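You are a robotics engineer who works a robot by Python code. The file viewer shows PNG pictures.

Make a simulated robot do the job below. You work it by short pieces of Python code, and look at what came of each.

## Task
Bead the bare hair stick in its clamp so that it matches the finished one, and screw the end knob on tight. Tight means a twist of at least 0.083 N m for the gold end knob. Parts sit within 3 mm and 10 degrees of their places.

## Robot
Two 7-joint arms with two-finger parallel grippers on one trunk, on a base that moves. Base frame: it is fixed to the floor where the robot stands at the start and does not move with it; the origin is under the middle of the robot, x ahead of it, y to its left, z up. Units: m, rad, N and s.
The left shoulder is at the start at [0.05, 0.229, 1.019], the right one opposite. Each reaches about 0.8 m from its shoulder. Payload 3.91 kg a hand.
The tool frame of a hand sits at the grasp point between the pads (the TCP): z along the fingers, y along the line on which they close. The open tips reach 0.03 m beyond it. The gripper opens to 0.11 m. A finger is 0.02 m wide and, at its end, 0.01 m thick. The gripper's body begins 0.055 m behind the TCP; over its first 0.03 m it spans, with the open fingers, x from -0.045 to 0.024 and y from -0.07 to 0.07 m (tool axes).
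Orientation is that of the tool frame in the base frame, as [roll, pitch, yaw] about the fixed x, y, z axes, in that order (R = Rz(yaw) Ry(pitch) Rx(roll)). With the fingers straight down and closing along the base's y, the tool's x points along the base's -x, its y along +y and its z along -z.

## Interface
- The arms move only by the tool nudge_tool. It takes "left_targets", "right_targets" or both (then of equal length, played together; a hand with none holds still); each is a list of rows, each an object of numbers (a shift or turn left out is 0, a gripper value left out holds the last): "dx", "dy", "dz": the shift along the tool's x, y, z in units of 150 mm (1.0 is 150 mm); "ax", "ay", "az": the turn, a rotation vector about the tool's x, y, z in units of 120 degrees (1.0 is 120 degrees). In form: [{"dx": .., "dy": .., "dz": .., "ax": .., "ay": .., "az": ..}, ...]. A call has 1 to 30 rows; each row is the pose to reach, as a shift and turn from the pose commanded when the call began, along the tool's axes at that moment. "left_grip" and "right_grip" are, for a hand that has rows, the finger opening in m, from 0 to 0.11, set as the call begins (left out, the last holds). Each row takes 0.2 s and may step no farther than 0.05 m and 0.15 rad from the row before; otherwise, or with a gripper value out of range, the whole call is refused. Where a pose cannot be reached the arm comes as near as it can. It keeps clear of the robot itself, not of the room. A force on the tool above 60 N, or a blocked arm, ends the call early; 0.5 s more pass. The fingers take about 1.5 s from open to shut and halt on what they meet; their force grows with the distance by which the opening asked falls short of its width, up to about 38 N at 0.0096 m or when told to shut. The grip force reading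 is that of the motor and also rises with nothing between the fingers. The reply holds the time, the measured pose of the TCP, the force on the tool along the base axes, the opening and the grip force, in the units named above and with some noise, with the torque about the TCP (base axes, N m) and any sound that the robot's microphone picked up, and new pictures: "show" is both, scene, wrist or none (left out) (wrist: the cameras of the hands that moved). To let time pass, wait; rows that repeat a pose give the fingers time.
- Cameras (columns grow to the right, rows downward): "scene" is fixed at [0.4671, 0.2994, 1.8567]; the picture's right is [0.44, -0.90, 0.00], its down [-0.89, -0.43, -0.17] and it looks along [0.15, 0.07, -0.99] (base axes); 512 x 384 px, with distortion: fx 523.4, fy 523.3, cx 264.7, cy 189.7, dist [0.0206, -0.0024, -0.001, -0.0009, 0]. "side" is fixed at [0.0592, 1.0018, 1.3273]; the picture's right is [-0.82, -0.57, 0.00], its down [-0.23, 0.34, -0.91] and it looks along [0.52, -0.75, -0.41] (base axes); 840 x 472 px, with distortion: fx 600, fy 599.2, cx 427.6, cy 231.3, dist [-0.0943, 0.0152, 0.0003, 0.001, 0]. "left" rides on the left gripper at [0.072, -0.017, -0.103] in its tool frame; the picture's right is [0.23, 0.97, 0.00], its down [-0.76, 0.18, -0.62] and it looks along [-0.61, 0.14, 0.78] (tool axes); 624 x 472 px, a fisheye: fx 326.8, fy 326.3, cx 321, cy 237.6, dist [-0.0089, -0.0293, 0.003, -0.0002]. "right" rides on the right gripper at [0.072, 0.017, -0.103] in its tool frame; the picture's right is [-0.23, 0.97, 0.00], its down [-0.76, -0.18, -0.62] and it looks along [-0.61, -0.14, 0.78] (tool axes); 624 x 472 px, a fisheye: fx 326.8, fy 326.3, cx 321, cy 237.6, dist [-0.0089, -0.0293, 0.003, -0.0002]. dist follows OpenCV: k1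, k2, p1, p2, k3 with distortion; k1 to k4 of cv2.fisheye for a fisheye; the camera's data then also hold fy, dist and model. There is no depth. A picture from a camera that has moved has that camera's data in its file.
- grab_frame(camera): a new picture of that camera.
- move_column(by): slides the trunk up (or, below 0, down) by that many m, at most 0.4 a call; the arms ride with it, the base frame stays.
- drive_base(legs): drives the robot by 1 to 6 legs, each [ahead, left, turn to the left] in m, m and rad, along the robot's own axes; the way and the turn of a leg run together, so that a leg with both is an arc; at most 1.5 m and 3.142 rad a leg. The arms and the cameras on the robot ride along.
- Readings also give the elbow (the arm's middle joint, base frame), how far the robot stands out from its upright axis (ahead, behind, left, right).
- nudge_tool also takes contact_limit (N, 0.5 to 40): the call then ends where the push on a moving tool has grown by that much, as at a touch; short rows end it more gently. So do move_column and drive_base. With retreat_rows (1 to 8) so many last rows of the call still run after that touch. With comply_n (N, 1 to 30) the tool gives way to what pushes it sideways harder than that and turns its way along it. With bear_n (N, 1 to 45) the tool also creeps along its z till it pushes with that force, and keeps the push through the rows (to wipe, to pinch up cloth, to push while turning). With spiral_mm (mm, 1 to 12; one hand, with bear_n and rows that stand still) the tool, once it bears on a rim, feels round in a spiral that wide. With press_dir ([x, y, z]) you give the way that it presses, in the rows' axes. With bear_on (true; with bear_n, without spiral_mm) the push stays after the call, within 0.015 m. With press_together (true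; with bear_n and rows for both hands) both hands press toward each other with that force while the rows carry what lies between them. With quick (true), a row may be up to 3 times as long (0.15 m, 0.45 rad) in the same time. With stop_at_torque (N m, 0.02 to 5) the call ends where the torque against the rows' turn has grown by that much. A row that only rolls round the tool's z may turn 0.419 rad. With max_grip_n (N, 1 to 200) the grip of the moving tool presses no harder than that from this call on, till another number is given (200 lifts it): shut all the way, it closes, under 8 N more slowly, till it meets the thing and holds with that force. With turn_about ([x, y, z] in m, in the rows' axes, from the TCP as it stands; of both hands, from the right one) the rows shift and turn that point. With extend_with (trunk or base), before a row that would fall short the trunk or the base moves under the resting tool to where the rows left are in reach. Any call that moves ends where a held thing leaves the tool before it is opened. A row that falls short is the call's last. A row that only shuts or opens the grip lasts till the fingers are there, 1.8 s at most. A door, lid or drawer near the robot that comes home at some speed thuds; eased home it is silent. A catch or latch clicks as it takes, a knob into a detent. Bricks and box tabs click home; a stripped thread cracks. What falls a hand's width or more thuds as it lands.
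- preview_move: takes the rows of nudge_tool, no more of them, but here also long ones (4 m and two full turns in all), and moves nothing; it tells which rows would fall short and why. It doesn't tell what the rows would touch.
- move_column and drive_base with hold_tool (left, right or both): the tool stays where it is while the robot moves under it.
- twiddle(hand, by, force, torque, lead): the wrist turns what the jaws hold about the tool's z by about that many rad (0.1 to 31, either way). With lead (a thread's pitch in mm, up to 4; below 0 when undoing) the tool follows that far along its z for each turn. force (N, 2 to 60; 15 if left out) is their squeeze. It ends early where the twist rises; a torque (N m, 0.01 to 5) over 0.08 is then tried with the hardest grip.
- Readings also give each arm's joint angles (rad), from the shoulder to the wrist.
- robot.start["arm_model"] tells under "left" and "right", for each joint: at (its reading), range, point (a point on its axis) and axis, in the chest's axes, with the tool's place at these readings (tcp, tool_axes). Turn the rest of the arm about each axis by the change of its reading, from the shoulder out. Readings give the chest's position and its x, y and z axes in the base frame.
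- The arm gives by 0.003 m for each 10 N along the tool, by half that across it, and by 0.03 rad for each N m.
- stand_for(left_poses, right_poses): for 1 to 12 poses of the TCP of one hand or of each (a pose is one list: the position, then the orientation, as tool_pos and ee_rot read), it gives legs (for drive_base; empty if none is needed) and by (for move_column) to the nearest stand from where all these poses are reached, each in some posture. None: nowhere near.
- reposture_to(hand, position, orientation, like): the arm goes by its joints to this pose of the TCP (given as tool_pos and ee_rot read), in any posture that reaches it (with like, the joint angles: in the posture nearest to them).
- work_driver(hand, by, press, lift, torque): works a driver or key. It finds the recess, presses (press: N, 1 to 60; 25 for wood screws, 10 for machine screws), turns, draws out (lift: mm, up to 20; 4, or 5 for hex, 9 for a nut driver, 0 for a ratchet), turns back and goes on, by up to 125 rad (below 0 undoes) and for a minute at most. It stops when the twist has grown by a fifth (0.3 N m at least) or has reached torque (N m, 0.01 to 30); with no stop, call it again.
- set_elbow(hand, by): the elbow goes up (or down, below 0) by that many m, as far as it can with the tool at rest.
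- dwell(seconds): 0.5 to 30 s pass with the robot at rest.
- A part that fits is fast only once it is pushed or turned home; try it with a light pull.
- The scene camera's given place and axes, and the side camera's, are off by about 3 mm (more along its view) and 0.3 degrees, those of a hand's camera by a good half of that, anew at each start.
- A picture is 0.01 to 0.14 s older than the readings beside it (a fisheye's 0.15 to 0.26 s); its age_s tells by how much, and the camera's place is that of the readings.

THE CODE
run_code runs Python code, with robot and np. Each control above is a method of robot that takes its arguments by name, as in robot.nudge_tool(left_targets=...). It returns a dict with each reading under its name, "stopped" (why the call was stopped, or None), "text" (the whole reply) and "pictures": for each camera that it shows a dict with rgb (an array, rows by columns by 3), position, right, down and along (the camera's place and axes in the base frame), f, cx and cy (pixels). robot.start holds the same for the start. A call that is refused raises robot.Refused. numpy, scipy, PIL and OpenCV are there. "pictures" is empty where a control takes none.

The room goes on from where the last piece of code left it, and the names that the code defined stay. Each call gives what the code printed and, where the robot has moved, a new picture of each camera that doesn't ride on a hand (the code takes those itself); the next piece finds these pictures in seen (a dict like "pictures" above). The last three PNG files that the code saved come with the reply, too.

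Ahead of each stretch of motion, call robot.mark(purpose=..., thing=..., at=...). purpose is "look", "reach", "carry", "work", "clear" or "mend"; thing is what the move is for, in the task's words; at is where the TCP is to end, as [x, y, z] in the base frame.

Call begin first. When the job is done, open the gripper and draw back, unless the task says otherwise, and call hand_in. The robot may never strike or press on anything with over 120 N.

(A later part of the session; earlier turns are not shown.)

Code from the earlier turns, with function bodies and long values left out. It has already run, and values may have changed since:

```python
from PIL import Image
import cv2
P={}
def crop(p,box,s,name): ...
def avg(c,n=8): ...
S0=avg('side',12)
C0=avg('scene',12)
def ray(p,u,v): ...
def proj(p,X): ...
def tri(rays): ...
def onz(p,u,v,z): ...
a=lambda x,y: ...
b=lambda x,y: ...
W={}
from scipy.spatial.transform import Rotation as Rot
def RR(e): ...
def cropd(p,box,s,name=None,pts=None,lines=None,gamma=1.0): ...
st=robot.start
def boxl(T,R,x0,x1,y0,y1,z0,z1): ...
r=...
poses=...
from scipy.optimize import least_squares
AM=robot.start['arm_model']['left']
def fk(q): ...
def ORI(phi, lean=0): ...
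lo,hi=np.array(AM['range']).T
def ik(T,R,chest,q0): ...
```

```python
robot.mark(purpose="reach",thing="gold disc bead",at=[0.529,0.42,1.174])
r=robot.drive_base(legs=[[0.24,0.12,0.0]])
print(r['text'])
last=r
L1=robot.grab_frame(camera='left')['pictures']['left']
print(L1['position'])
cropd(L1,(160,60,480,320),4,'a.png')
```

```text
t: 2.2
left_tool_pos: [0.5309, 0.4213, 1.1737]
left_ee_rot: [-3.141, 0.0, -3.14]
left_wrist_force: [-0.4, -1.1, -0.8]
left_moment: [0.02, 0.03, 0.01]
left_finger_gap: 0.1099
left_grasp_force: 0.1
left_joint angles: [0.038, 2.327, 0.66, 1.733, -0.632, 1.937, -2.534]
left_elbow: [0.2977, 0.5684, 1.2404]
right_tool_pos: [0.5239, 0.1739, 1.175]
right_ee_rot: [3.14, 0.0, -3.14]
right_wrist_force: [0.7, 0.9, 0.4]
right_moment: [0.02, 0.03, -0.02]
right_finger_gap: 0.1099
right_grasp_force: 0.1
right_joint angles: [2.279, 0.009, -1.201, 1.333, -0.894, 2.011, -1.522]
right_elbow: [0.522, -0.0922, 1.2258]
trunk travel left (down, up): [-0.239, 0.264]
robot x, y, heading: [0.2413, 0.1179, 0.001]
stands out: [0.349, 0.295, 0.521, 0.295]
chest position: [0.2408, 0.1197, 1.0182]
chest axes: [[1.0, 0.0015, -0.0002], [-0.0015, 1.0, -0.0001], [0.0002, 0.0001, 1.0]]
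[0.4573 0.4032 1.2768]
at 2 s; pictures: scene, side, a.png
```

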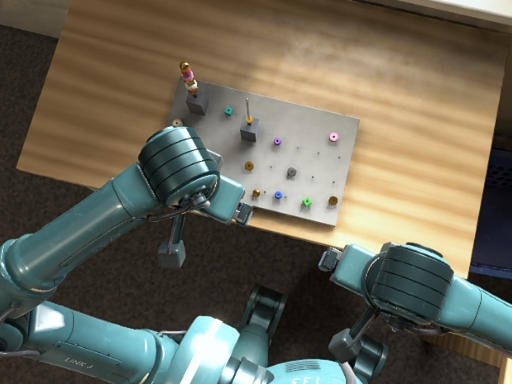

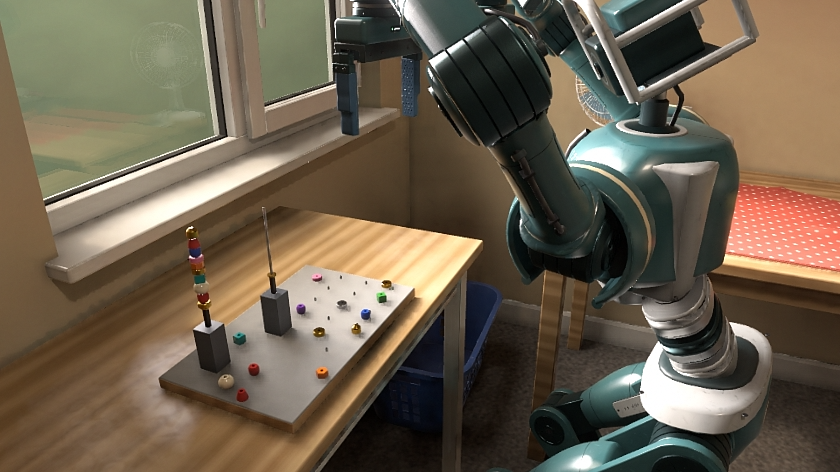

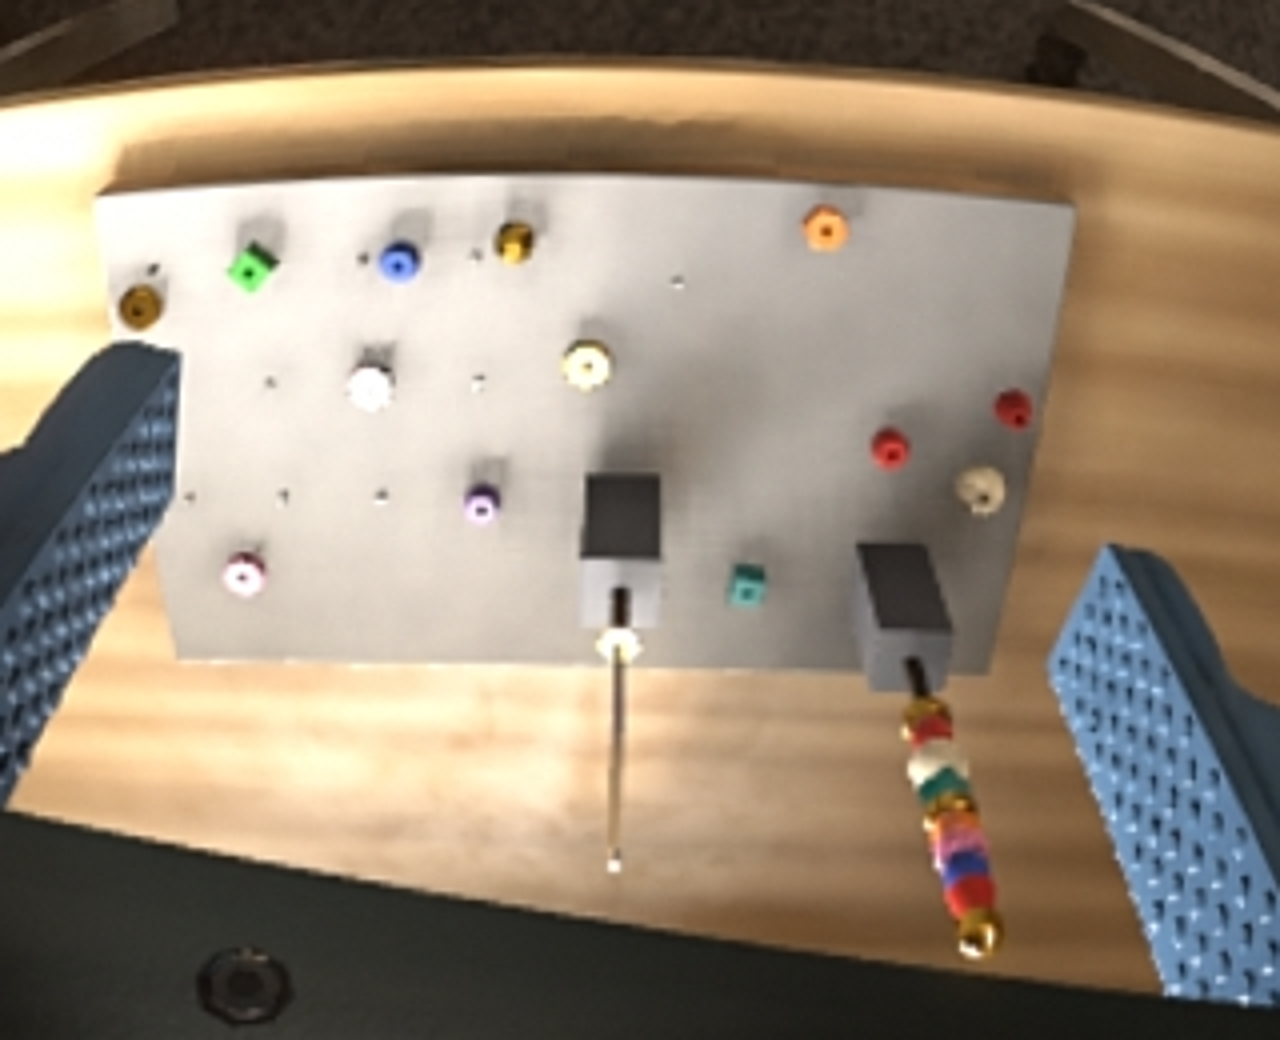

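```python
L1=avg('left',8); C1=avg('scene',6)
T1=np.array(last['left_tool_pos']);R1=RR(last['left_ee_rot'])
for p,T,R in ((L1,T1,R1),(P['left'],np.array(st['left_tool_pos']),RR(st['left_ee_rot']))):
    print(R.T@(p['position']-T),R.T@p['right'],R.T@p['down'],R.T@p['along'])
print(last['left_tool_pos'],last['left_ee_rot'],last['left_joint angles'])
def fing(T,R,g):
    L=[]
    for s in (-1,1): L+=boxl(T,R,-.01,.01,s*g/2,s*(g/2+.01),.03,.0)
    return L
i1=cropd(L1,(140,130,220,230),8,lines=fing(T1,R1,.11),gamma=.7);i2=cropd(L1,(405,180,485,280),8,lines=fing(T1,R1,.11))
Image.fromarray(np.hstack([i1,i2])).save('a.png')
cropd(L1,(295,185,425,310),9,'b.png')
th=np.linspace(0,2*np.pi,30)
circ=lambda c,r:[np.array(c)+[r*np.cos(t),r*np.sin(t),0] for t in th]
cropd(C1,(100,100,280,290),6,'c.png',pts=[L1['position']],lines=[circ(T1+[0,0,.19],.045)]+boxl(T1,R1,-.045,.024,-.07,.07,-.055,-.085))
```

```text
[ 0.0736 -0.018  -0.1031] [ 0.2284  0.9736 -0.0001] [-0.7609  0.1784 -0.624 ] [-0.6074  0.1426  0.7814]
[ 0.072  -0.0155 -0.101 ] [ 0.2263  0.9741 -0.0016] [-0.7617  0.176  -0.6235] [-0.607   0.1422  0.7818]
[0.5309, 0.4213, 1.1737] [-3.141, 0.0, -3.14] [0.038, 2.327, 0.66, 1.733, -0.632, 1.937, -2.534]
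at 2 s; pictures: a.png, b.png, c.png
```

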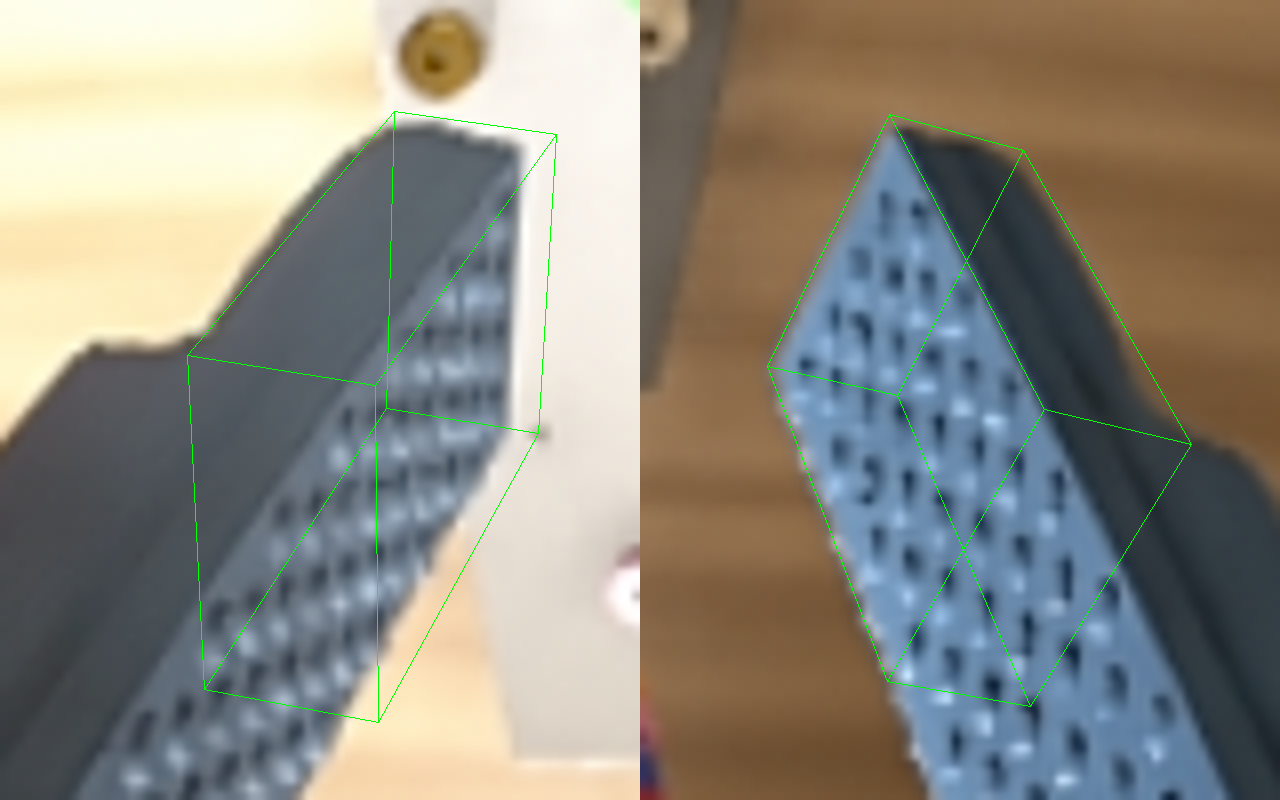

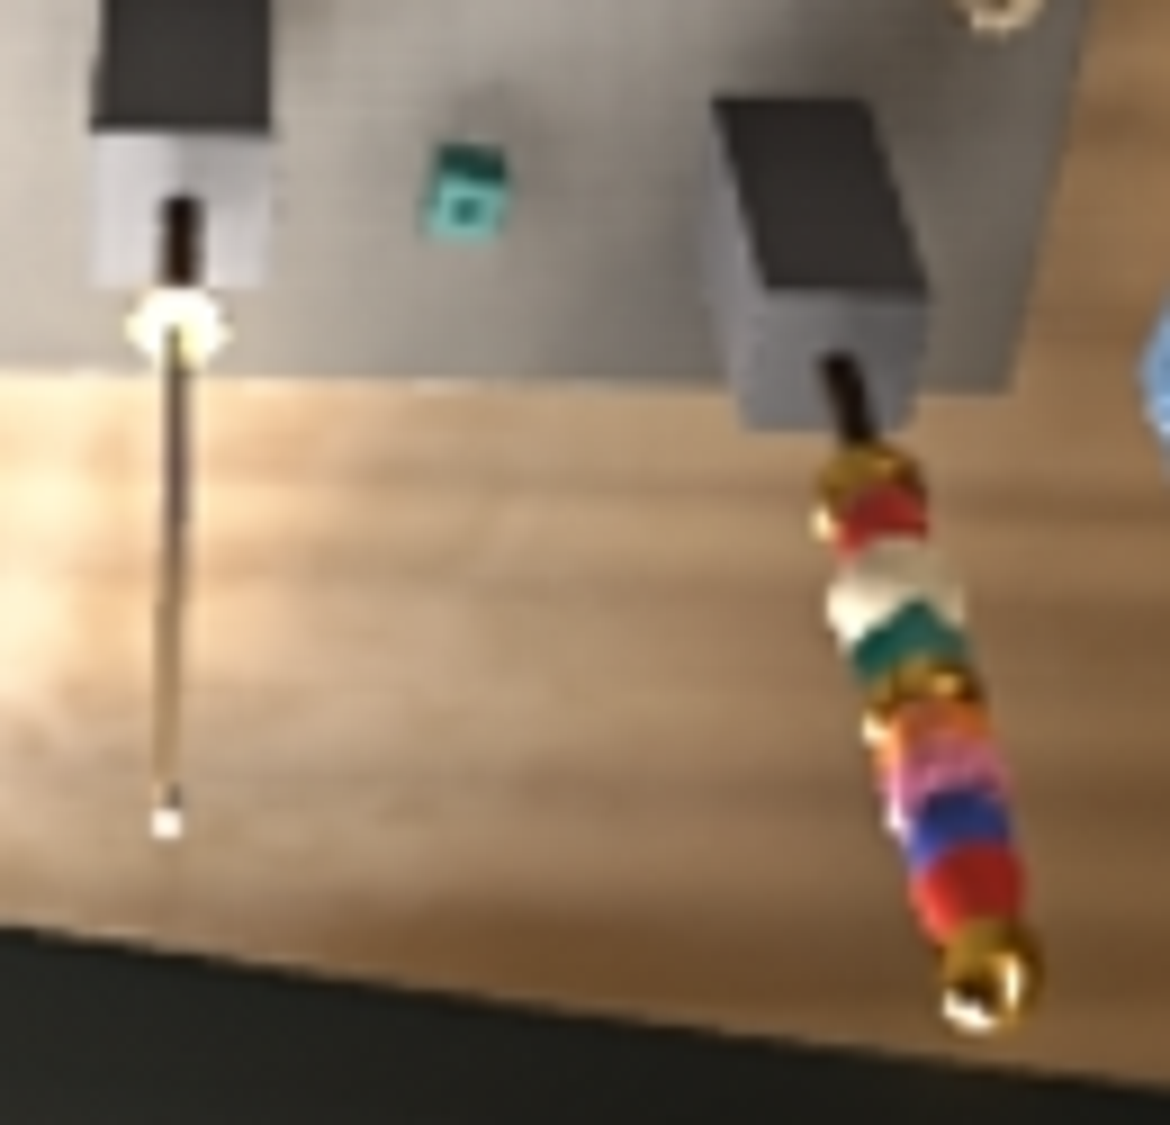

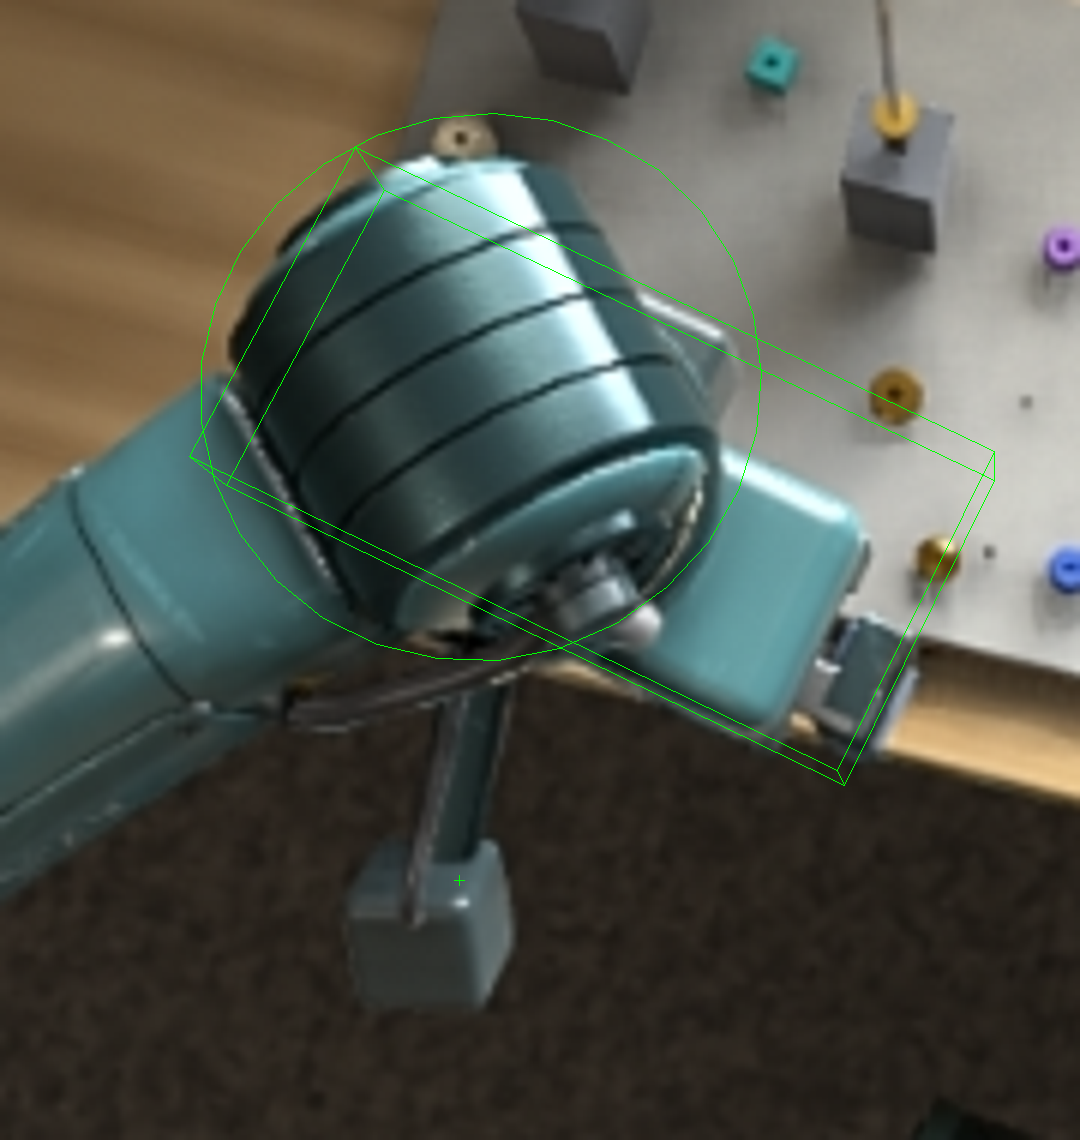

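```python
ch=np.array([.2413,.119,1.0187]);qn=np.array(last['left_joint angles'])
Tg=np.array([0.635,0.425,0.93]);Rg=ORI(195)
qg,e,el=ik(Tg,Rg,ch,np.array([1.6,1.15,-1.66,1.9,-1.5,1.5,-2]));print(qg,e,el)
for s in np.linspace(0,1,11):
    p,Rq,pts=fk(qn+(qg-qn)*s);print(p+ch,Rq[:,2],pts[3]+ch)
def rows_rel(T0,R0,poses):
    out=[]
    for T,R in poses:
        d=R0.T@(np.array(T)-T0)/.15;w=Rot.from_matrix(R0.T@R).as_rotvec()/np.radians(120)
        out.append(dict(dx=float(d[0]),dy=float(d[1]),dz=float(d[2]),ax=float(w[0]),ay=float(w[1]),az=float(w[2])))
    return out
for k in ['gold1','gold2','pink','cream']:
    print(k,robot.preview_move(left_targets=rows_rel(T1,R1,[([*W[k][:2],.9],ORI(190)),([*W[k][:2],.813],ORI(190)),([*W[k][:2],1.0],ORI(190)),([.7295,.4606,1.06],ORI(190))]))['text'])
```

```text
[ 1.994   1.1781 -1.733   1.987  -1.3304  1.7156 -2.0666] 0.00012312830074412418 [0.4174 0.6269 1.072 ]
[0.5308 0.4183 1.1735] [ 0.0009  0.0002 -1.    ] [0.2987 0.5651 1.2408]
[0.5226 0.4762 1.1575] [ 0.0554 -0.0698 -0.996 ] [0.2646 0.5915 1.2098]
[0.5164 0.521  1.1282] [ 0.0918 -0.1487 -0.9846] [0.2431 0.6142 1.1714]
[0.5173 0.5488 1.0899] [ 0.1086 -0.2286 -0.9675] [0.2356 0.6326 1.1302]
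[0.5272 0.5582 1.0486] [ 0.1045 -0.2989 -0.9485] [0.2422 0.6462 1.0907]
[0.545  0.5504 1.0104] [ 0.0813 -0.3478 -0.934 ] [0.2613 0.6548 1.0576]
[0.567  0.529  0.9792] [ 0.0451 -0.364  -0.9303] [0.29   0.6583 1.0345]
[0.5891 0.4995 0.9566] [ 0.0069 -0.339  -0.9408] [0.3244 0.6568 1.024 ]
[0.6084 0.4682 0.9417] [-0.0202 -0.2684 -0.9631] [0.3601 0.6508 1.0272]
[0.6235 0.4415 0.9332] [-0.0244 -0.1533 -0.9879] [0.3924 0.6407 1.0438]
[0.635 0.425 0.93 ] [ 0. -0. -1.] [0.4174 0.6269 1.072 ]
gold1 every row is in reach
gold2 left hand would fall short: row 2 (row 2: joint 1, 2 at its end (1 is at the shoulder); short by 0.044 m and 0.0 rad; another posture of the arm reaches the last pose; with extend_with the robot looks for a place from which the rows are in reach)
pink left hand would fall short: row 1, 2, 3 (row 1: joint 1, 2 at its end (1 is at the shoulder); short by 0.039 m and 0.017 rad; another posture of the arm reaches the last pose; with extend_with the robot looks for a place from which the rows are in reach)
cream every row is in reach
at 2 s; pictures: scene, side
```

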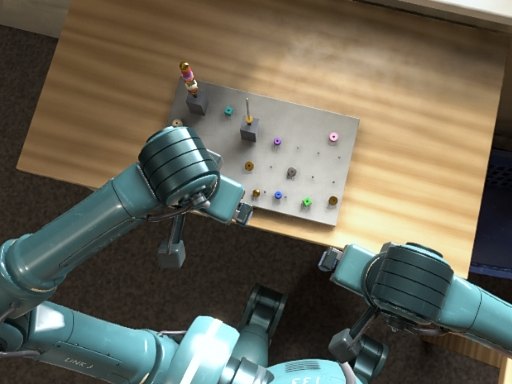

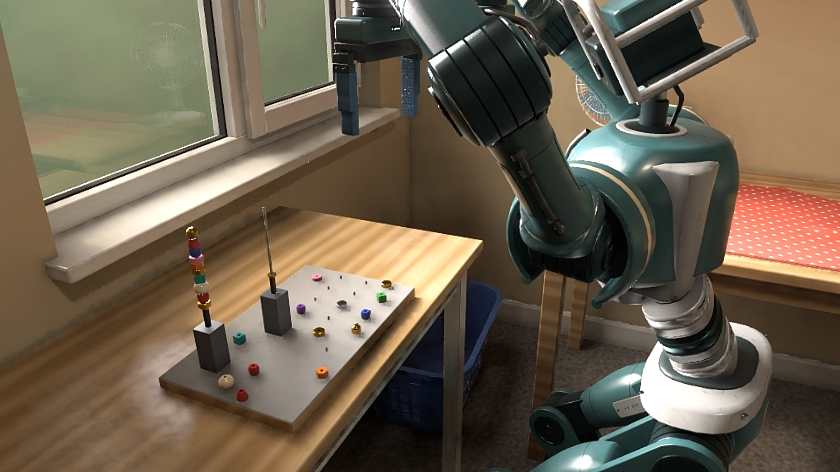

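```python
Tg=np.array([0.63,0.425,0.94]);Rg=ORI(195)
qg,e,el=ik(Tg,Rg,ch,qg)
robot.mark(purpose="reach",thing="gold disc bead",at=[0.664,0.432,0.814])
r=robot.reposture_to(hand='left',position=Tg.tolist(),orientation=Rot.from_matrix(Rg).as_euler('xyz').tolist(),like=qg.tolist())
print(r['text']);last=r
CT=Tg.copy();CR=Rg.copy()
L2=avg('left',6)
V={'L1':dict(p=L1,T=T1,R=R1),'L2':dict(p=L2,T=np.array(r['left_tool_pos']),R=RR(r['left_ee_rot']),CT=CT.copy(),CR=CR.copy())}
cropd(L2,(60,0,624,340),2.5,'a.png',pts=list(W.values()))
```

```text
t: 6.5
left_tool_pos: [0.6303, 0.4251, 0.9406]
left_ee_rot: [-3.137, 0.003, -2.883]
left_wrist_force: [0.3, 0.1, -0.7]
left_moment: [0.0, -0.04, -0.02]
left_finger_gap: 0.1099
left_grasp_force: 0.1
left_joint angles: [1.953, 1.183, -1.653, 1.995, -1.326, 1.754, -2.054]
left_elbow: [0.4168, 0.6273, 1.0658]
right_tool_pos: [0.5242, 0.1741, 1.1751]
right_ee_rot: [3.14, 0.0, -3.14]
right_wrist_force: [0.5, -0.2, 0.0]
right_moment: [0.02, 0.0, 0.05]
right_finger_gap: 0.1099
right_grasp_force: 0.0
right_joint angles: [2.288, 0.014, -1.215, 1.337, -0.885, 2.0, -1.527]
right_elbow: [0.5221, -0.0928, 1.2302]
trunk travel left (down, up): [-0.239, 0.264]
robot x, y, heading: [0.2418, 0.1182, 0.001]
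stands out: [0.437, 0.295, 0.572, 0.295]
chest position: [0.2407, 0.1206, 1.0192]
chest axes: [[1.0, 0.0015, 0.0], [-0.0015, 1.0, 0.0], [0.0, 0.0, 1.0]]
at 6 s; pictures: scene, side, a.png
```

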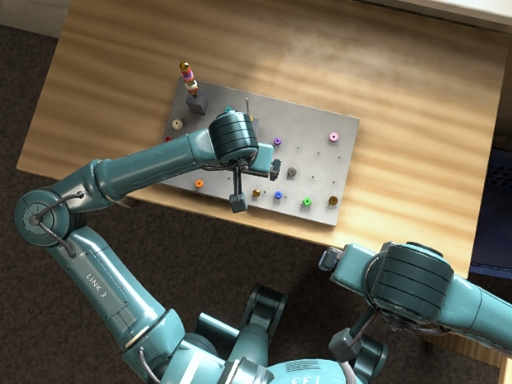

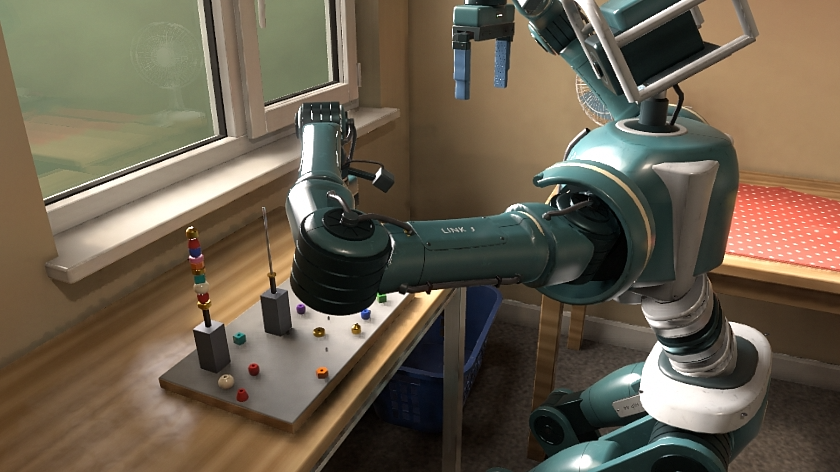

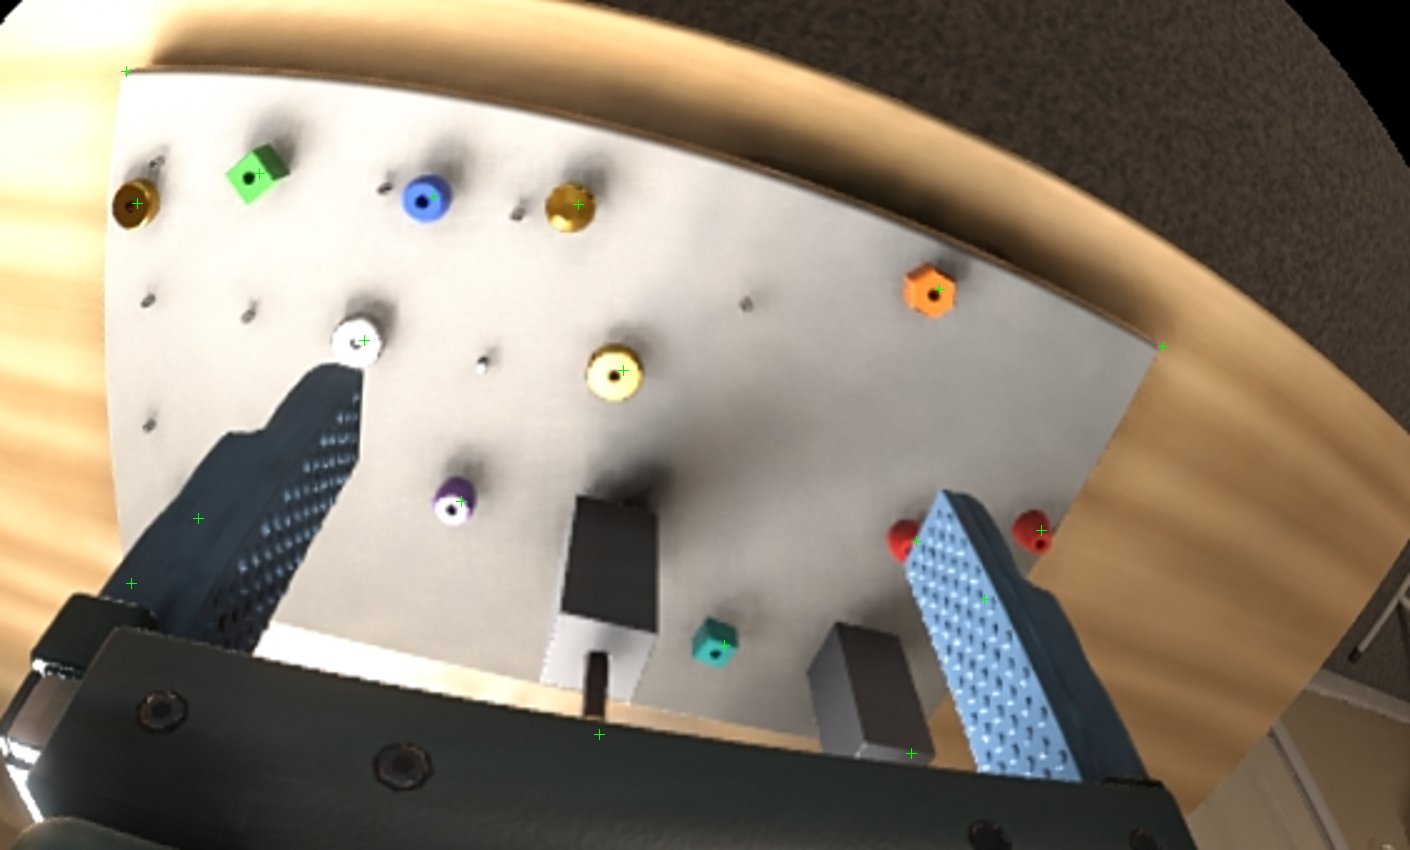

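```python
from scipy.spatial.transform import Slerp
def path(wps,v=0.16,w=0.55,blend=0.03,T0=None,R0=None,nmin=2):
    Ps=[CT if T0 is None else T0]+[np.array(x[0],float) for x in wps];Rs=[CR if R0 is None else R0]+[x[1] for x in wps]
    d=[max(np.linalg.norm(Ps[i+1]-Ps[i])/v,Rot.from_matrix(Rs[i].T@Rs[i+1]).magnitude()/w,1e-4) for i in range(len(wps))]
    t=np.r_[0,np.cumsum(d)];sl=Slerp(t,Rot.from_matrix(Rs));Ps=np.array(Ps)
    ta=min(0.4,t[-1]);tt=t[-1]+ta;n=max(nmin,int(np.ceil(tt/.2)));out=[]
    for k in range(1,n+1):
        u=tt*k/n
        s=u*u/2/ta if u<ta else (t[-1]-(tt-u)**2/2/ta if u>tt-ta else u-ta/2)
        s=min(max(s,0),t[-1]);h=min(blend/v,s,t[-1]-s);ss=np.clip(np.linspace(s-h,s+h,11),0,t[-1])
        out.append((np.array([np.interp(ss,t,Ps[:,j]).mean() for j in range(3)]),sl(ss).mean().as_matrix()))
    return out
def brief(r):
    print('t',r['t'],'pos',r['left_tool_pos'],'cmd',CT,'rot err',Rot.from_matrix(RR(r['left_ee_rot'])@CR.T).as_rotvec(),'F',r['left_wrist_force'],'M',r['left_moment'],'gap',r['left_finger_gap'],'grip',r['left_grasp_force'],'elbow',r['left_elbow'],'q',r['left_joint angles'],'stopped',r['stopped'])
    for k in r:
        if k not in robot.start: print('  ',k,r[k])
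def play(poses,**kw):
    global CT,CR,last
    r=robot.nudge_tool(left_targets=rows_rel(CT,CR,poses),**kw);last=r
    if r['stopped'] or 'bear_n' in kw or 'comply_n' in kw:
        CT=np.array(r['left_tool_pos']);CR=poses[-1][1].copy();print(r['text'])
    else: CT,CR=poses[-1][0].copy(),poses[-1][1].copy()
    brief(r);return r
def go(wps,v=0.16,w=0.55,blend=0.03,nmin=2,**kw): return play(path(wps,v,w,blend,nmin=nmin),**kw)
def snap(name,n=6):
    p=avg('left',n);V[name]=dict(p=p,T=np.array(last['left_tool_pos']),R=RR(last['left_ee_rot']),CT=CT.copy(),CR=CR.copy(),gap=last['left_finger_gap'],q=last['left_joint angles']);return p
go([([0.662,0.430,0.852],ORI(195))],left_grip=0.034)
L3=snap('L3')
cropd(L3,(60,0,624,340),2.5,'a.png',pts=list(W.values()))
```

```text
t 8.1 pos [0.661, 0.43, 0.8508] cmd [0.662 0.43  0.852] rot err [-0.0028  0.0003 -0.0022] F [0.3, -0.1, -0.7] M [-0.01, 0.0, 0.01] gap 0.0339 grip 0.1 elbow [0.4304, 0.6264, 1.0427] q [1.756, 1.152, -1.724, 1.929, -1.494, 1.559, -2.114] stopped None
   left joints allow a turn about the tool's z of [0.873, -5.061]
at 8 s; pictures: scene, side, a.png
```

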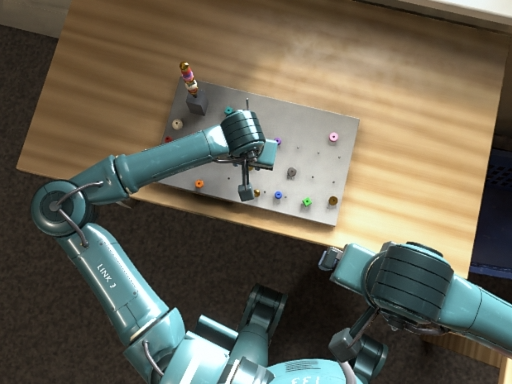

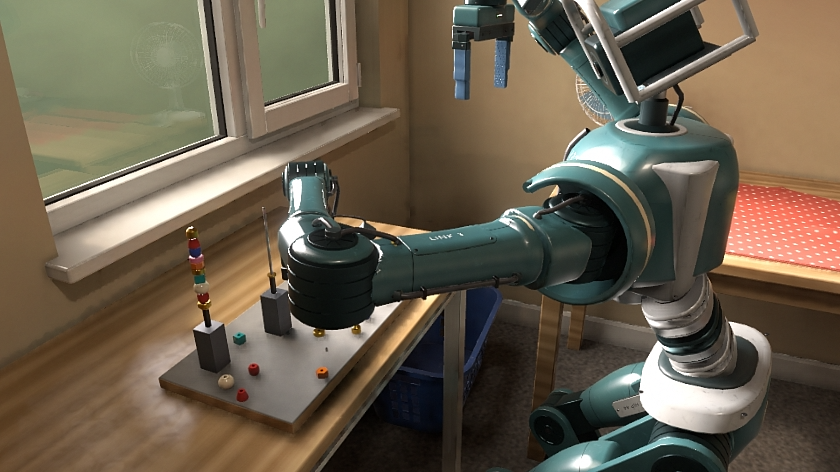

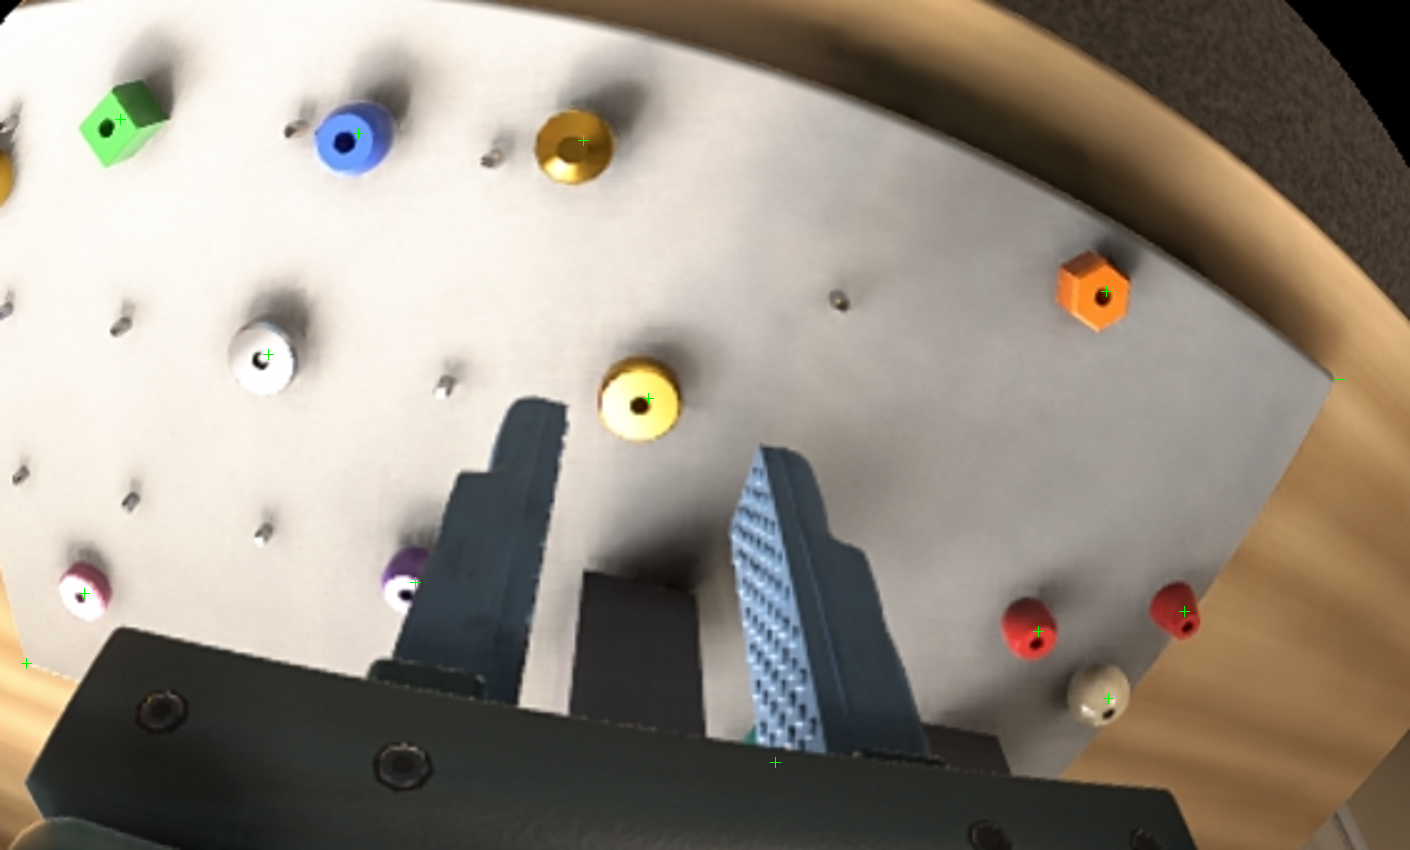

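```python
def unz(x0,y0,s): return lambda x,y:np.array([x0+(x+.5)/s-.5,y0+(y+.5)/s-.5])
def dark(p,uv,rad):
    g=p['rgb'].astype(np.float32).max(2);uv=np.array(uv,float);k=6;n=int(rad*1.7*k)
    xs=np.arange(-n,n+1)/k;X,Y=np.meshgrid(xs,xs);rr=np.hypot(X,Y)
    for it in range(3):
        s=cv2.remap(g,(X+uv[0]).astype(np.float32),(Y+uv[1]).astype(np.float32),cv2.INTER_CUBIC)
        lo_=s[rr<rad].min();hi_=np.percentile(s[(rr>1.3*rad)&(rr<1.7*rad)],35)
        wgt=np.clip((hi_-s)/(hi_-lo_+1e-6)-.35,0,.3)*(rr<1.5*rad)
        uv=uv+np.array([(wgt*X).sum(),(wgt*Y).sum()])/wgt.sum()
    return uv
OBS={}
def add(v,p,f,d,rad=None,sig=.4):
    for k,q in d.items():
        u=f(*q)
        if rad:
            u2=dark(p,u,rad)
            if np.linalg.norm(u2-u)<1.0: u=u2
            else: print('kept',v,k,u2-u)
        OBS[(v,k)]=(u,sig)
f=unz(60,0,2.5)
add('L3',L3,f,dict(green=(106,128),blue=(344,142),gold1=(639,405),orange=(1102,297),purple=(405,595)),3.5,.25)
add('L3',L3,f,dict(redbarrel=(1036,643),redcone=(1187,627),cream=(1108,713)),2.6,.3)
add('L3',L3,f,dict(silver=(261,360),pink=(81,597),knob=(571,149),bc1=(1332,379),cA0=(585,572)))
add('L2',L2,f,dict(green=(248,178),blue=(422,201),gold1=(614,375),orange=(934,295),purple=(451,509),teal=(715,653),redcone=(1040,544)),2.4,.25)
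add('L2',L2,f,dict(gold2=(131,204),silver=(356,343),knob=(569,208),bc1=(1157,350),cA0=(577,495),cA1=(561,613),cA2=(657,632),cB0=(838,623),cB3=(897,635)),None,.5)
f=unz(160,60,4)
add('L1',L1,f,dict(green=(248,272),blue=(397,266),gold1=(587,366),orange=(826,231),purple=(481,510),teal=(747,593),pink=(242,577),gold2=(138,311),redbarrel=(892,456),redcone=(1019,415)),1.4,.25)
add('L1',L1,f,dict(bc1=(1074,206),bc2=(95,196),bc3=(177,658),bc4=(989,674),cA0=(587,474),cA1=(582,556),cA2=(660,557),cB0=(857,544),cB3=(924,545)),None,.5)
add('L1',L1,unz(295,185,9),dict(tip=(166,822),collar=(178,326)))
add('scene',C0,unz(140,50,5),dict(teal=(443,301),cream=(184,366),redbarrel=(271,429),orange=(295,667),gold1=(546,579),blue=(691,723),green=(836,757),purple=(686,455),pink=(968,434)),1.1,.25)
add('scene',C0,unz(140,50,5),dict(tip=(537,243),collar=(546,346),bc1=(55,652),bc2=(976,879),bc3=(1098,346),gold2=(966,752)),None,.5)
add('side',S0,unz(200,320,8),dict(teal=(311,119),redbarrel=(427,362),cream=(203,456),redcone=(331,566),orange=(974,403),gold1=(952,80)))
add('side',S0,unz(285,265,10),dict(pink=(319,110),purple=(156,406),blue=(803,459),green=(962,291)))
add('side',S0,unz(150,195,4.5),dict(tip=(510,56),collar=(547,357),bc1=(641,1029),bc2=(1190,419),bc3=(704,315),bc4=(41,823)),None,.6)
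cropd(L3,(250,145,390,235),9,'a.png',gamma=.8)
i1=cropd(L2,(165,135,225,205),10,gamma=.7);i2=cropd(L2,(410,185,470,255),10)
Image.fromarray(np.hstack([i1,i2])).save('b.png')
cropd(L3,(165,25,315,85),8,'c.png')
```

```text
kept L3 purple [2.1415 0.5179]
kept L1 redcone [0.164 1.318]
at 8 s; pictures: a.png, b.png, c.png
```

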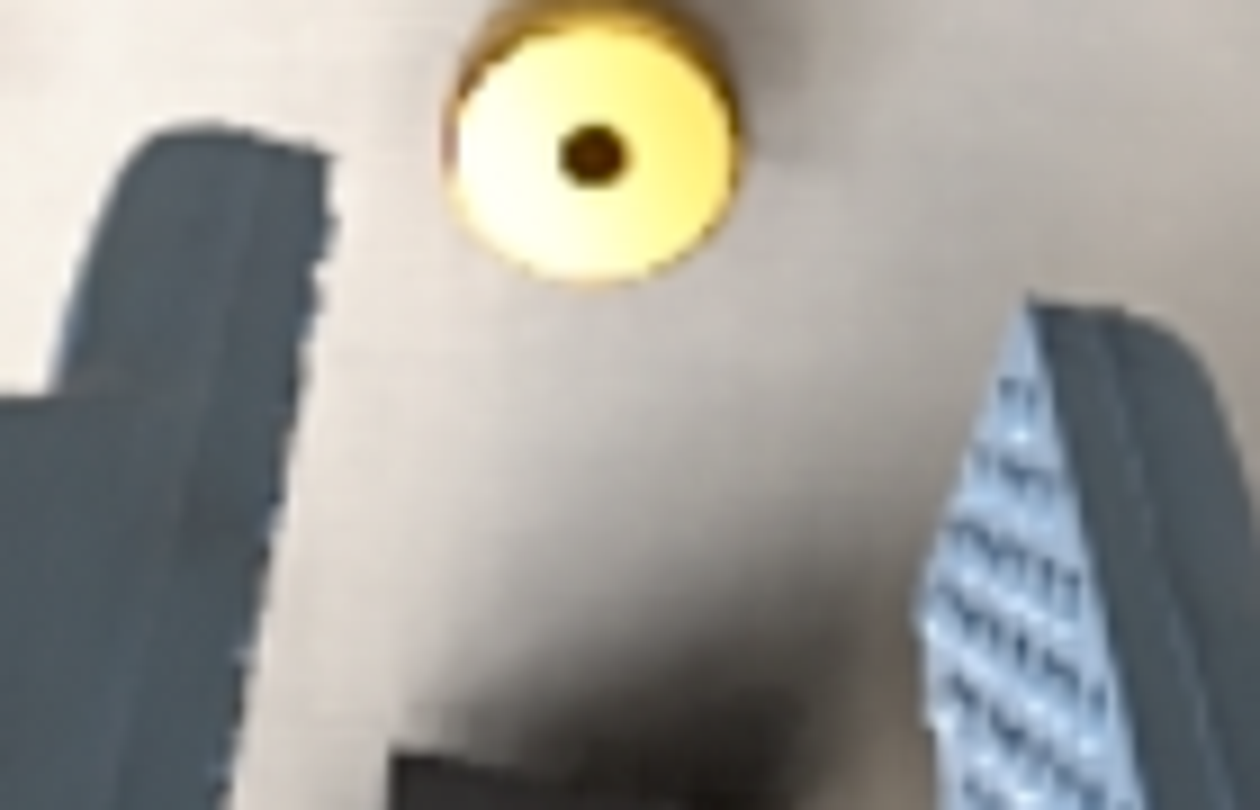

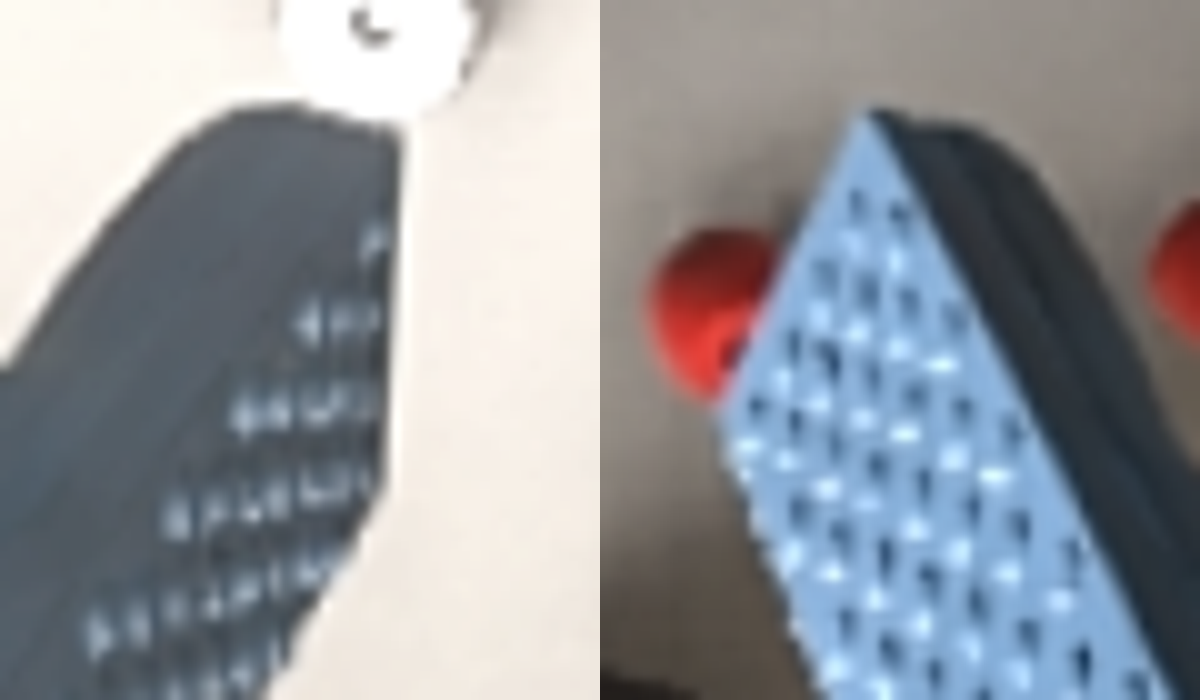

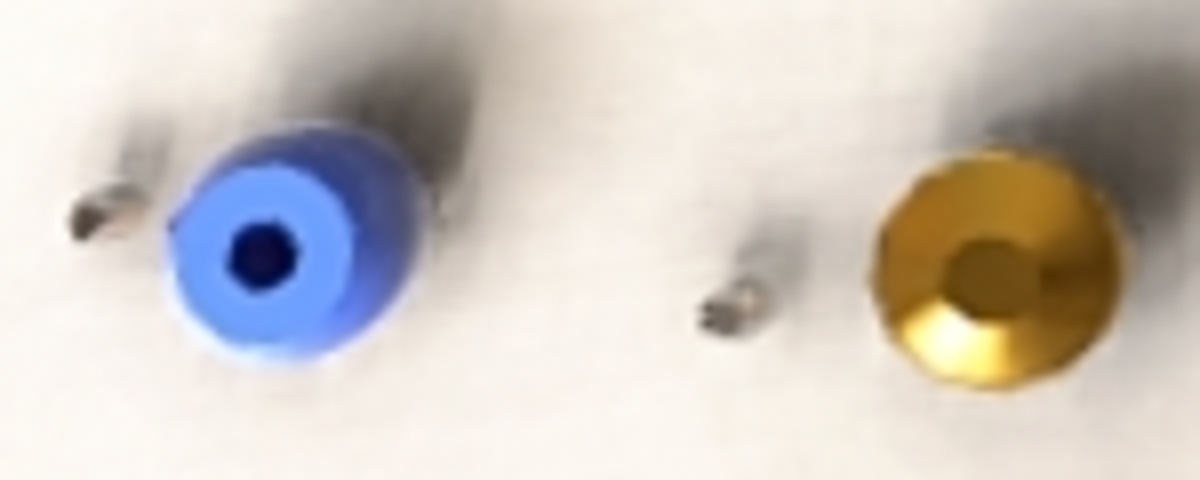

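```python
FOB=[(1,-1,.0339,unz(250,145,9)(332,153)),(1,1,.0339,unz(250,145,9)(1028,295)),(-1,1,.0339,unz(250,145,9)(915,603)),
(1,-1,.1099,unz(165,135,10)(403,128)),(-1,-1,.1099,unz(165,135,10)(385,489)),(1,1,.1099,unz(410,185,10)(266,105)),(-1,1,.1099,unz(410,185,10)(117,418))]
def orth(M):
    u,s,vt=np.linalg.svd(M);return u@vt
Rc0=orth(np.mean([V[k]['R'].T@np.column_stack([V[k]['p'][j] for j in('right','down','along')]) for k in V],0));tc0=np.array([.072,-.017,-.103])
print(np.array([V[k]['R'].T@(V[k]['p']['position']-V[k]['T']) for k in V]))
def pcam(p,Xc):
    Xc=np.atleast_2d(Xc);d=p['dist']
    if p['model']=='fisheye':
        rr=np.hypot(Xc[:,0],Xc[:,1])+1e-12;t=np.arctan2(rr,Xc[:,2]);td=t*(1+d[0]*t**2+d[1]*t**4+d[2]*t**6+d[3]*t**8);x=Xc[:,0]/rr*td;y=Xc[:,1]/rr*td
    else:
        x0=Xc[:,0]/Xc[:,2];y0=Xc[:,1]/Xc[:,2];r2=x0**2+y0**2;k=1+d[0]*r2+d[1]*r2**2
        x=x0*k+2*d[2]*x0*y0+d[3]*(r2+2*x0**2);y=y0*k+d[2]*(r2+2*y0**2)+2*d[3]*x0*y0
    return np.column_stack([p['f']*x+p['cx'],p['fy']*y+p['cy']])
def mkcam(p,t,Rm):
    q=dict(p);q['position']=np.array(t);q['right'],q['down'],q['along']=Rm.T;return q
rv=lambda w:Rot.from_rotvec(w).as_matrix()
FIX={'scene':C0,'side':S0};LM={};CAM={};EXTRA=[]
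def BA(verbose=True):
    global Rc,tc,FG,COV
    vs=[v for v in V if any(k[0]==v for k in OBS)];ls=sorted({k[1] for k in OBS})
    ls=[l for l in ls if sum(k[1]==l for k in OBS)>1]
    for l in ls:
        if l not in LM: LM[l]=tri([ray(CAM.get(v) or FIX.get(v) or V[v]['p'],*OBS[(v,k)][0]) for v,k in OBS if k==l])[0]
    nv=len(vs);o=20+6*nv
    per={v:[(ls.index(k),*OBS[(vv,k)]) for vv,k in OBS if vv==v and k in ls] for v in vs+list(FIX)}
    per={v:(np.array([e[0] for e in E]),np.array([e[1] for e in E]),np.array([e[2] for e in E])) for v,E in per.items()}
    def unpack(x):
        x=x*1e-3;tc=tc0+x[:3];Rc=rv(x[3:6])@Rc0;cams={};tool={}
        for i,v in enumerate(FIX):
            p=FIX[v];cams[v]=(p,p['position']+x[6+6*i:9+6*i],rv(x[9+6*i:12+6*i])@orth(np.column_stack([p['right'],p['down'],p['along']])))
        for i,v in enumerate(vs):
            T=V[v]['T']+x[20+6*i:23+6*i];R=rv(x[23+6*i:26+6*i])@V[v]['R'];tool[v]=(T,R);cams[v]=(V[v]['p'],T+R@tc,R@Rc)
        return tc,Rc,cams,tool,x[o:].reshape(-1,3),(.01+x[18],.03+x[19])
    sg=np.r_[[1.5]*3,[3]*3,([3]*3+[5]*3)*2,.5,.5,([.6]*3+[1.2]*3)*nv]
    def f(x):
        tc,Rc,cams,tool,X,fg=unpack(x);res=[x[:o]/sg]
        for v,(p,t,Rm) in cams.items():
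            i,u,s=per[v];e=(pcam(p,(X[i]-t)@Rm)-u)/s[:,None];e=e/(1+(e**2).sum(1,keepdims=True)/4)**.25;res.append(e.ravel())
        res.append(((pcam(L1,(np.array([[a_*fg[0],b_*g/2,fg[1]] for a_,b_,g,u in FOB])-tc)@Rc)-np.array([e[3] for e in FOB]))/.3).ravel())
        D=dict(zip(ls,X))
        for fn in EXTRA: res.append(np.atleast_1d(fn(D)))
        return np.concatenate(res)
    s=least_squares(f,np.r_[np.zeros(o),np.ravel([LM[l] for l in ls])*1e3],method='lm')
    tc,Rc,cams,tool,X,FG=unpack(s.x);COV=np.linalg.inv(s.jac.T@s.jac);sd=np.sqrt(np.diag(COV))
    for l,xx in zip(ls,X): LM[l]=xx
    for v,c in cams.items(): CAM[v]=mkcam(*c)
    for v in vs: V[v]['Tb'],V[v]['Rb']=tool[v]
    print('cost',2*s.cost,len(s.fun)-len(s.x),'mount',s.x[:6].round(2),'sd',sd[:6].round(2),'finger',np.array(FG))
    for v in per:
        i,u,sg_=per[v];e=np.atleast_2d(proj(CAM[v],X[i]))-u
        bad=[(ls[j],ee.round(1)) for j,ee,ss in zip(i,e,sg_) if np.linalg.norm(ee)>2.5*ss]
        if verbose or bad: print(v,'rms',np.sqrt((e**2).mean()).round(2),bad,s.x[20+6*vs.index(v):26+6*vs.index(v)].round(2) if v in vs else '')
    if verbose:
        for j,l in enumerate(ls): print(l,LM[l],sd[o+3*j:o+3*j+3].round(2))
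def flat(D):
    z=np.array([D[k][2] for k in ('bc1','bc2','bc3','bc4','cA0','cB0','cB3') if k in D]);return (z-z.mean())/1e-4
EXTRA=[flat,lambda D:(D['tip']-D['collar'])[:2]/3e-4,lambda D:(D['gold1'][2]-D['gold2'][2])/1e-4]
BA()
```

```text
[[ 0.0736 -0.018  -0.1031]
 [ 0.0728 -0.0162 -0.1028]
 [ 0.0714 -0.0154 -0.1041]]
cost 111.70287881148604 114 mount [-0.45  0.29  2.63  1.47  4.78  0.18] sd [0.26 0.27 0.51 1.52 1.81 1.25] finger [0.0095 0.0296]
L1 rms 0.27 [('redcone', array([-0. ,  0.9]))] [-0.59 -0.28  0.06  0.4   0.53 -0.7 ]
L2 rms 0.23 [] [-0.36  0.18 -0.64 -0.82  0.22  1.85]
L3 rms 0.11 [] [ 0.91  0.06  0.67  0.23 -0.14 -1.04]
scene rms 0.17 [] 
side rms 0.17 [] 
bc1 [0.5506 0.6021 0.7759] [0.61 0.78 1.01]
bc2 [0.6314 0.2142 0.7759] [0.88 0.93 1.02]
bc3 [0.8623 0.2621 0.7759] [1.26 1.01 1.02]
bc4 [0.7805 0.6514 0.7759] [1.25 1.02 1.02]
blue [0.6372 0.3477 0.7909] [0.57 0.51 1.25]
cA0 [0.7212 0.4406 0.7759] [0.78 0.54 1.02]
cA1 [0.7161 0.4394 0.8518] [3.1  1.04 4.06]
cA2 [0.7102 0.4689 0.8504] [2.37 1.24 3.25]
cB0 [0.726  0.5655 0.7759] [0.93 0.91 1.02]
cB3 [0.7191 0.5943 0.7759] [0.92 0.94 1.02]
collar [0.7325 0.4585 0.8802] [0.87 0.58 1.3 ]
cream [0.681  0.6048 0.7946] [0.64 0.74 0.98]
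gold1 [0.6669 0.4292 0.7853] [0.61 0.48 1.14]
gold2 [0.6764 0.2401 0.7853] [0.79 0.76 1.14]
green [0.6501 0.2882 0.7915] [0.6  0.63 1.13]
knob [0.6228 0.3902 0.7793] [1.17 0.5  6.32]
orange [0.5875 0.506  0.7873] [0.49 0.55 0.98]
pink [0.8011 0.2955 0.7842] [0.97 0.68 1.2 ]
purple [0.7394 0.3984 0.7911] [0.82 0.49 1.13]
redbarrel [0.6732 0.5603 0.7911] [0.61 0.66 1.  ]
redcone [0.6432 0.6077 0.7899] [0.59 0.75 0.98]
silver [0.6956 0.343  0.7834] [2.29 1.22 4.02]
teal [0.7545 0.5199 0.7913] [0.78 0.62 1.1 ]
tip [0.7326 0.4585 0.9947] [0.87 0.56 1.09]
at 8 s; pictures: none, as the robot has not moved
```

```python
g=LM['gold1']
robot.mark(purpose="reach",thing="gold disc bead",at=[float(g[0]),float(g[1]),0.807])
R_=ORI(195)
go([([g[0],g[1],0.815],R_)],v=.08)
L4=snap('L4')
cropd(L4,(60,0,624,340),2.5,'a.png',pts=list(LM.values()))
```

```text
t 9.4 pos [0.668, 0.4295, 0.8153] cmd [0.6669 0.4292 0.815 ] rot err [-0.0022 -0.0016 -0.0022] F [1.1, 0.6, -0.5] M [0.02, 0.03, -0.03] gap 0.0339 grip 0.2 elbow [0.4355, 0.62, 1.0368] q [1.721, 1.134, -1.799, 1.911, -1.541, 1.461, -2.115] stopped None
   left joints allow a turn about the tool's z of [0.873, -5.061]
at 9 s; pictures: scene, side, a.png
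```

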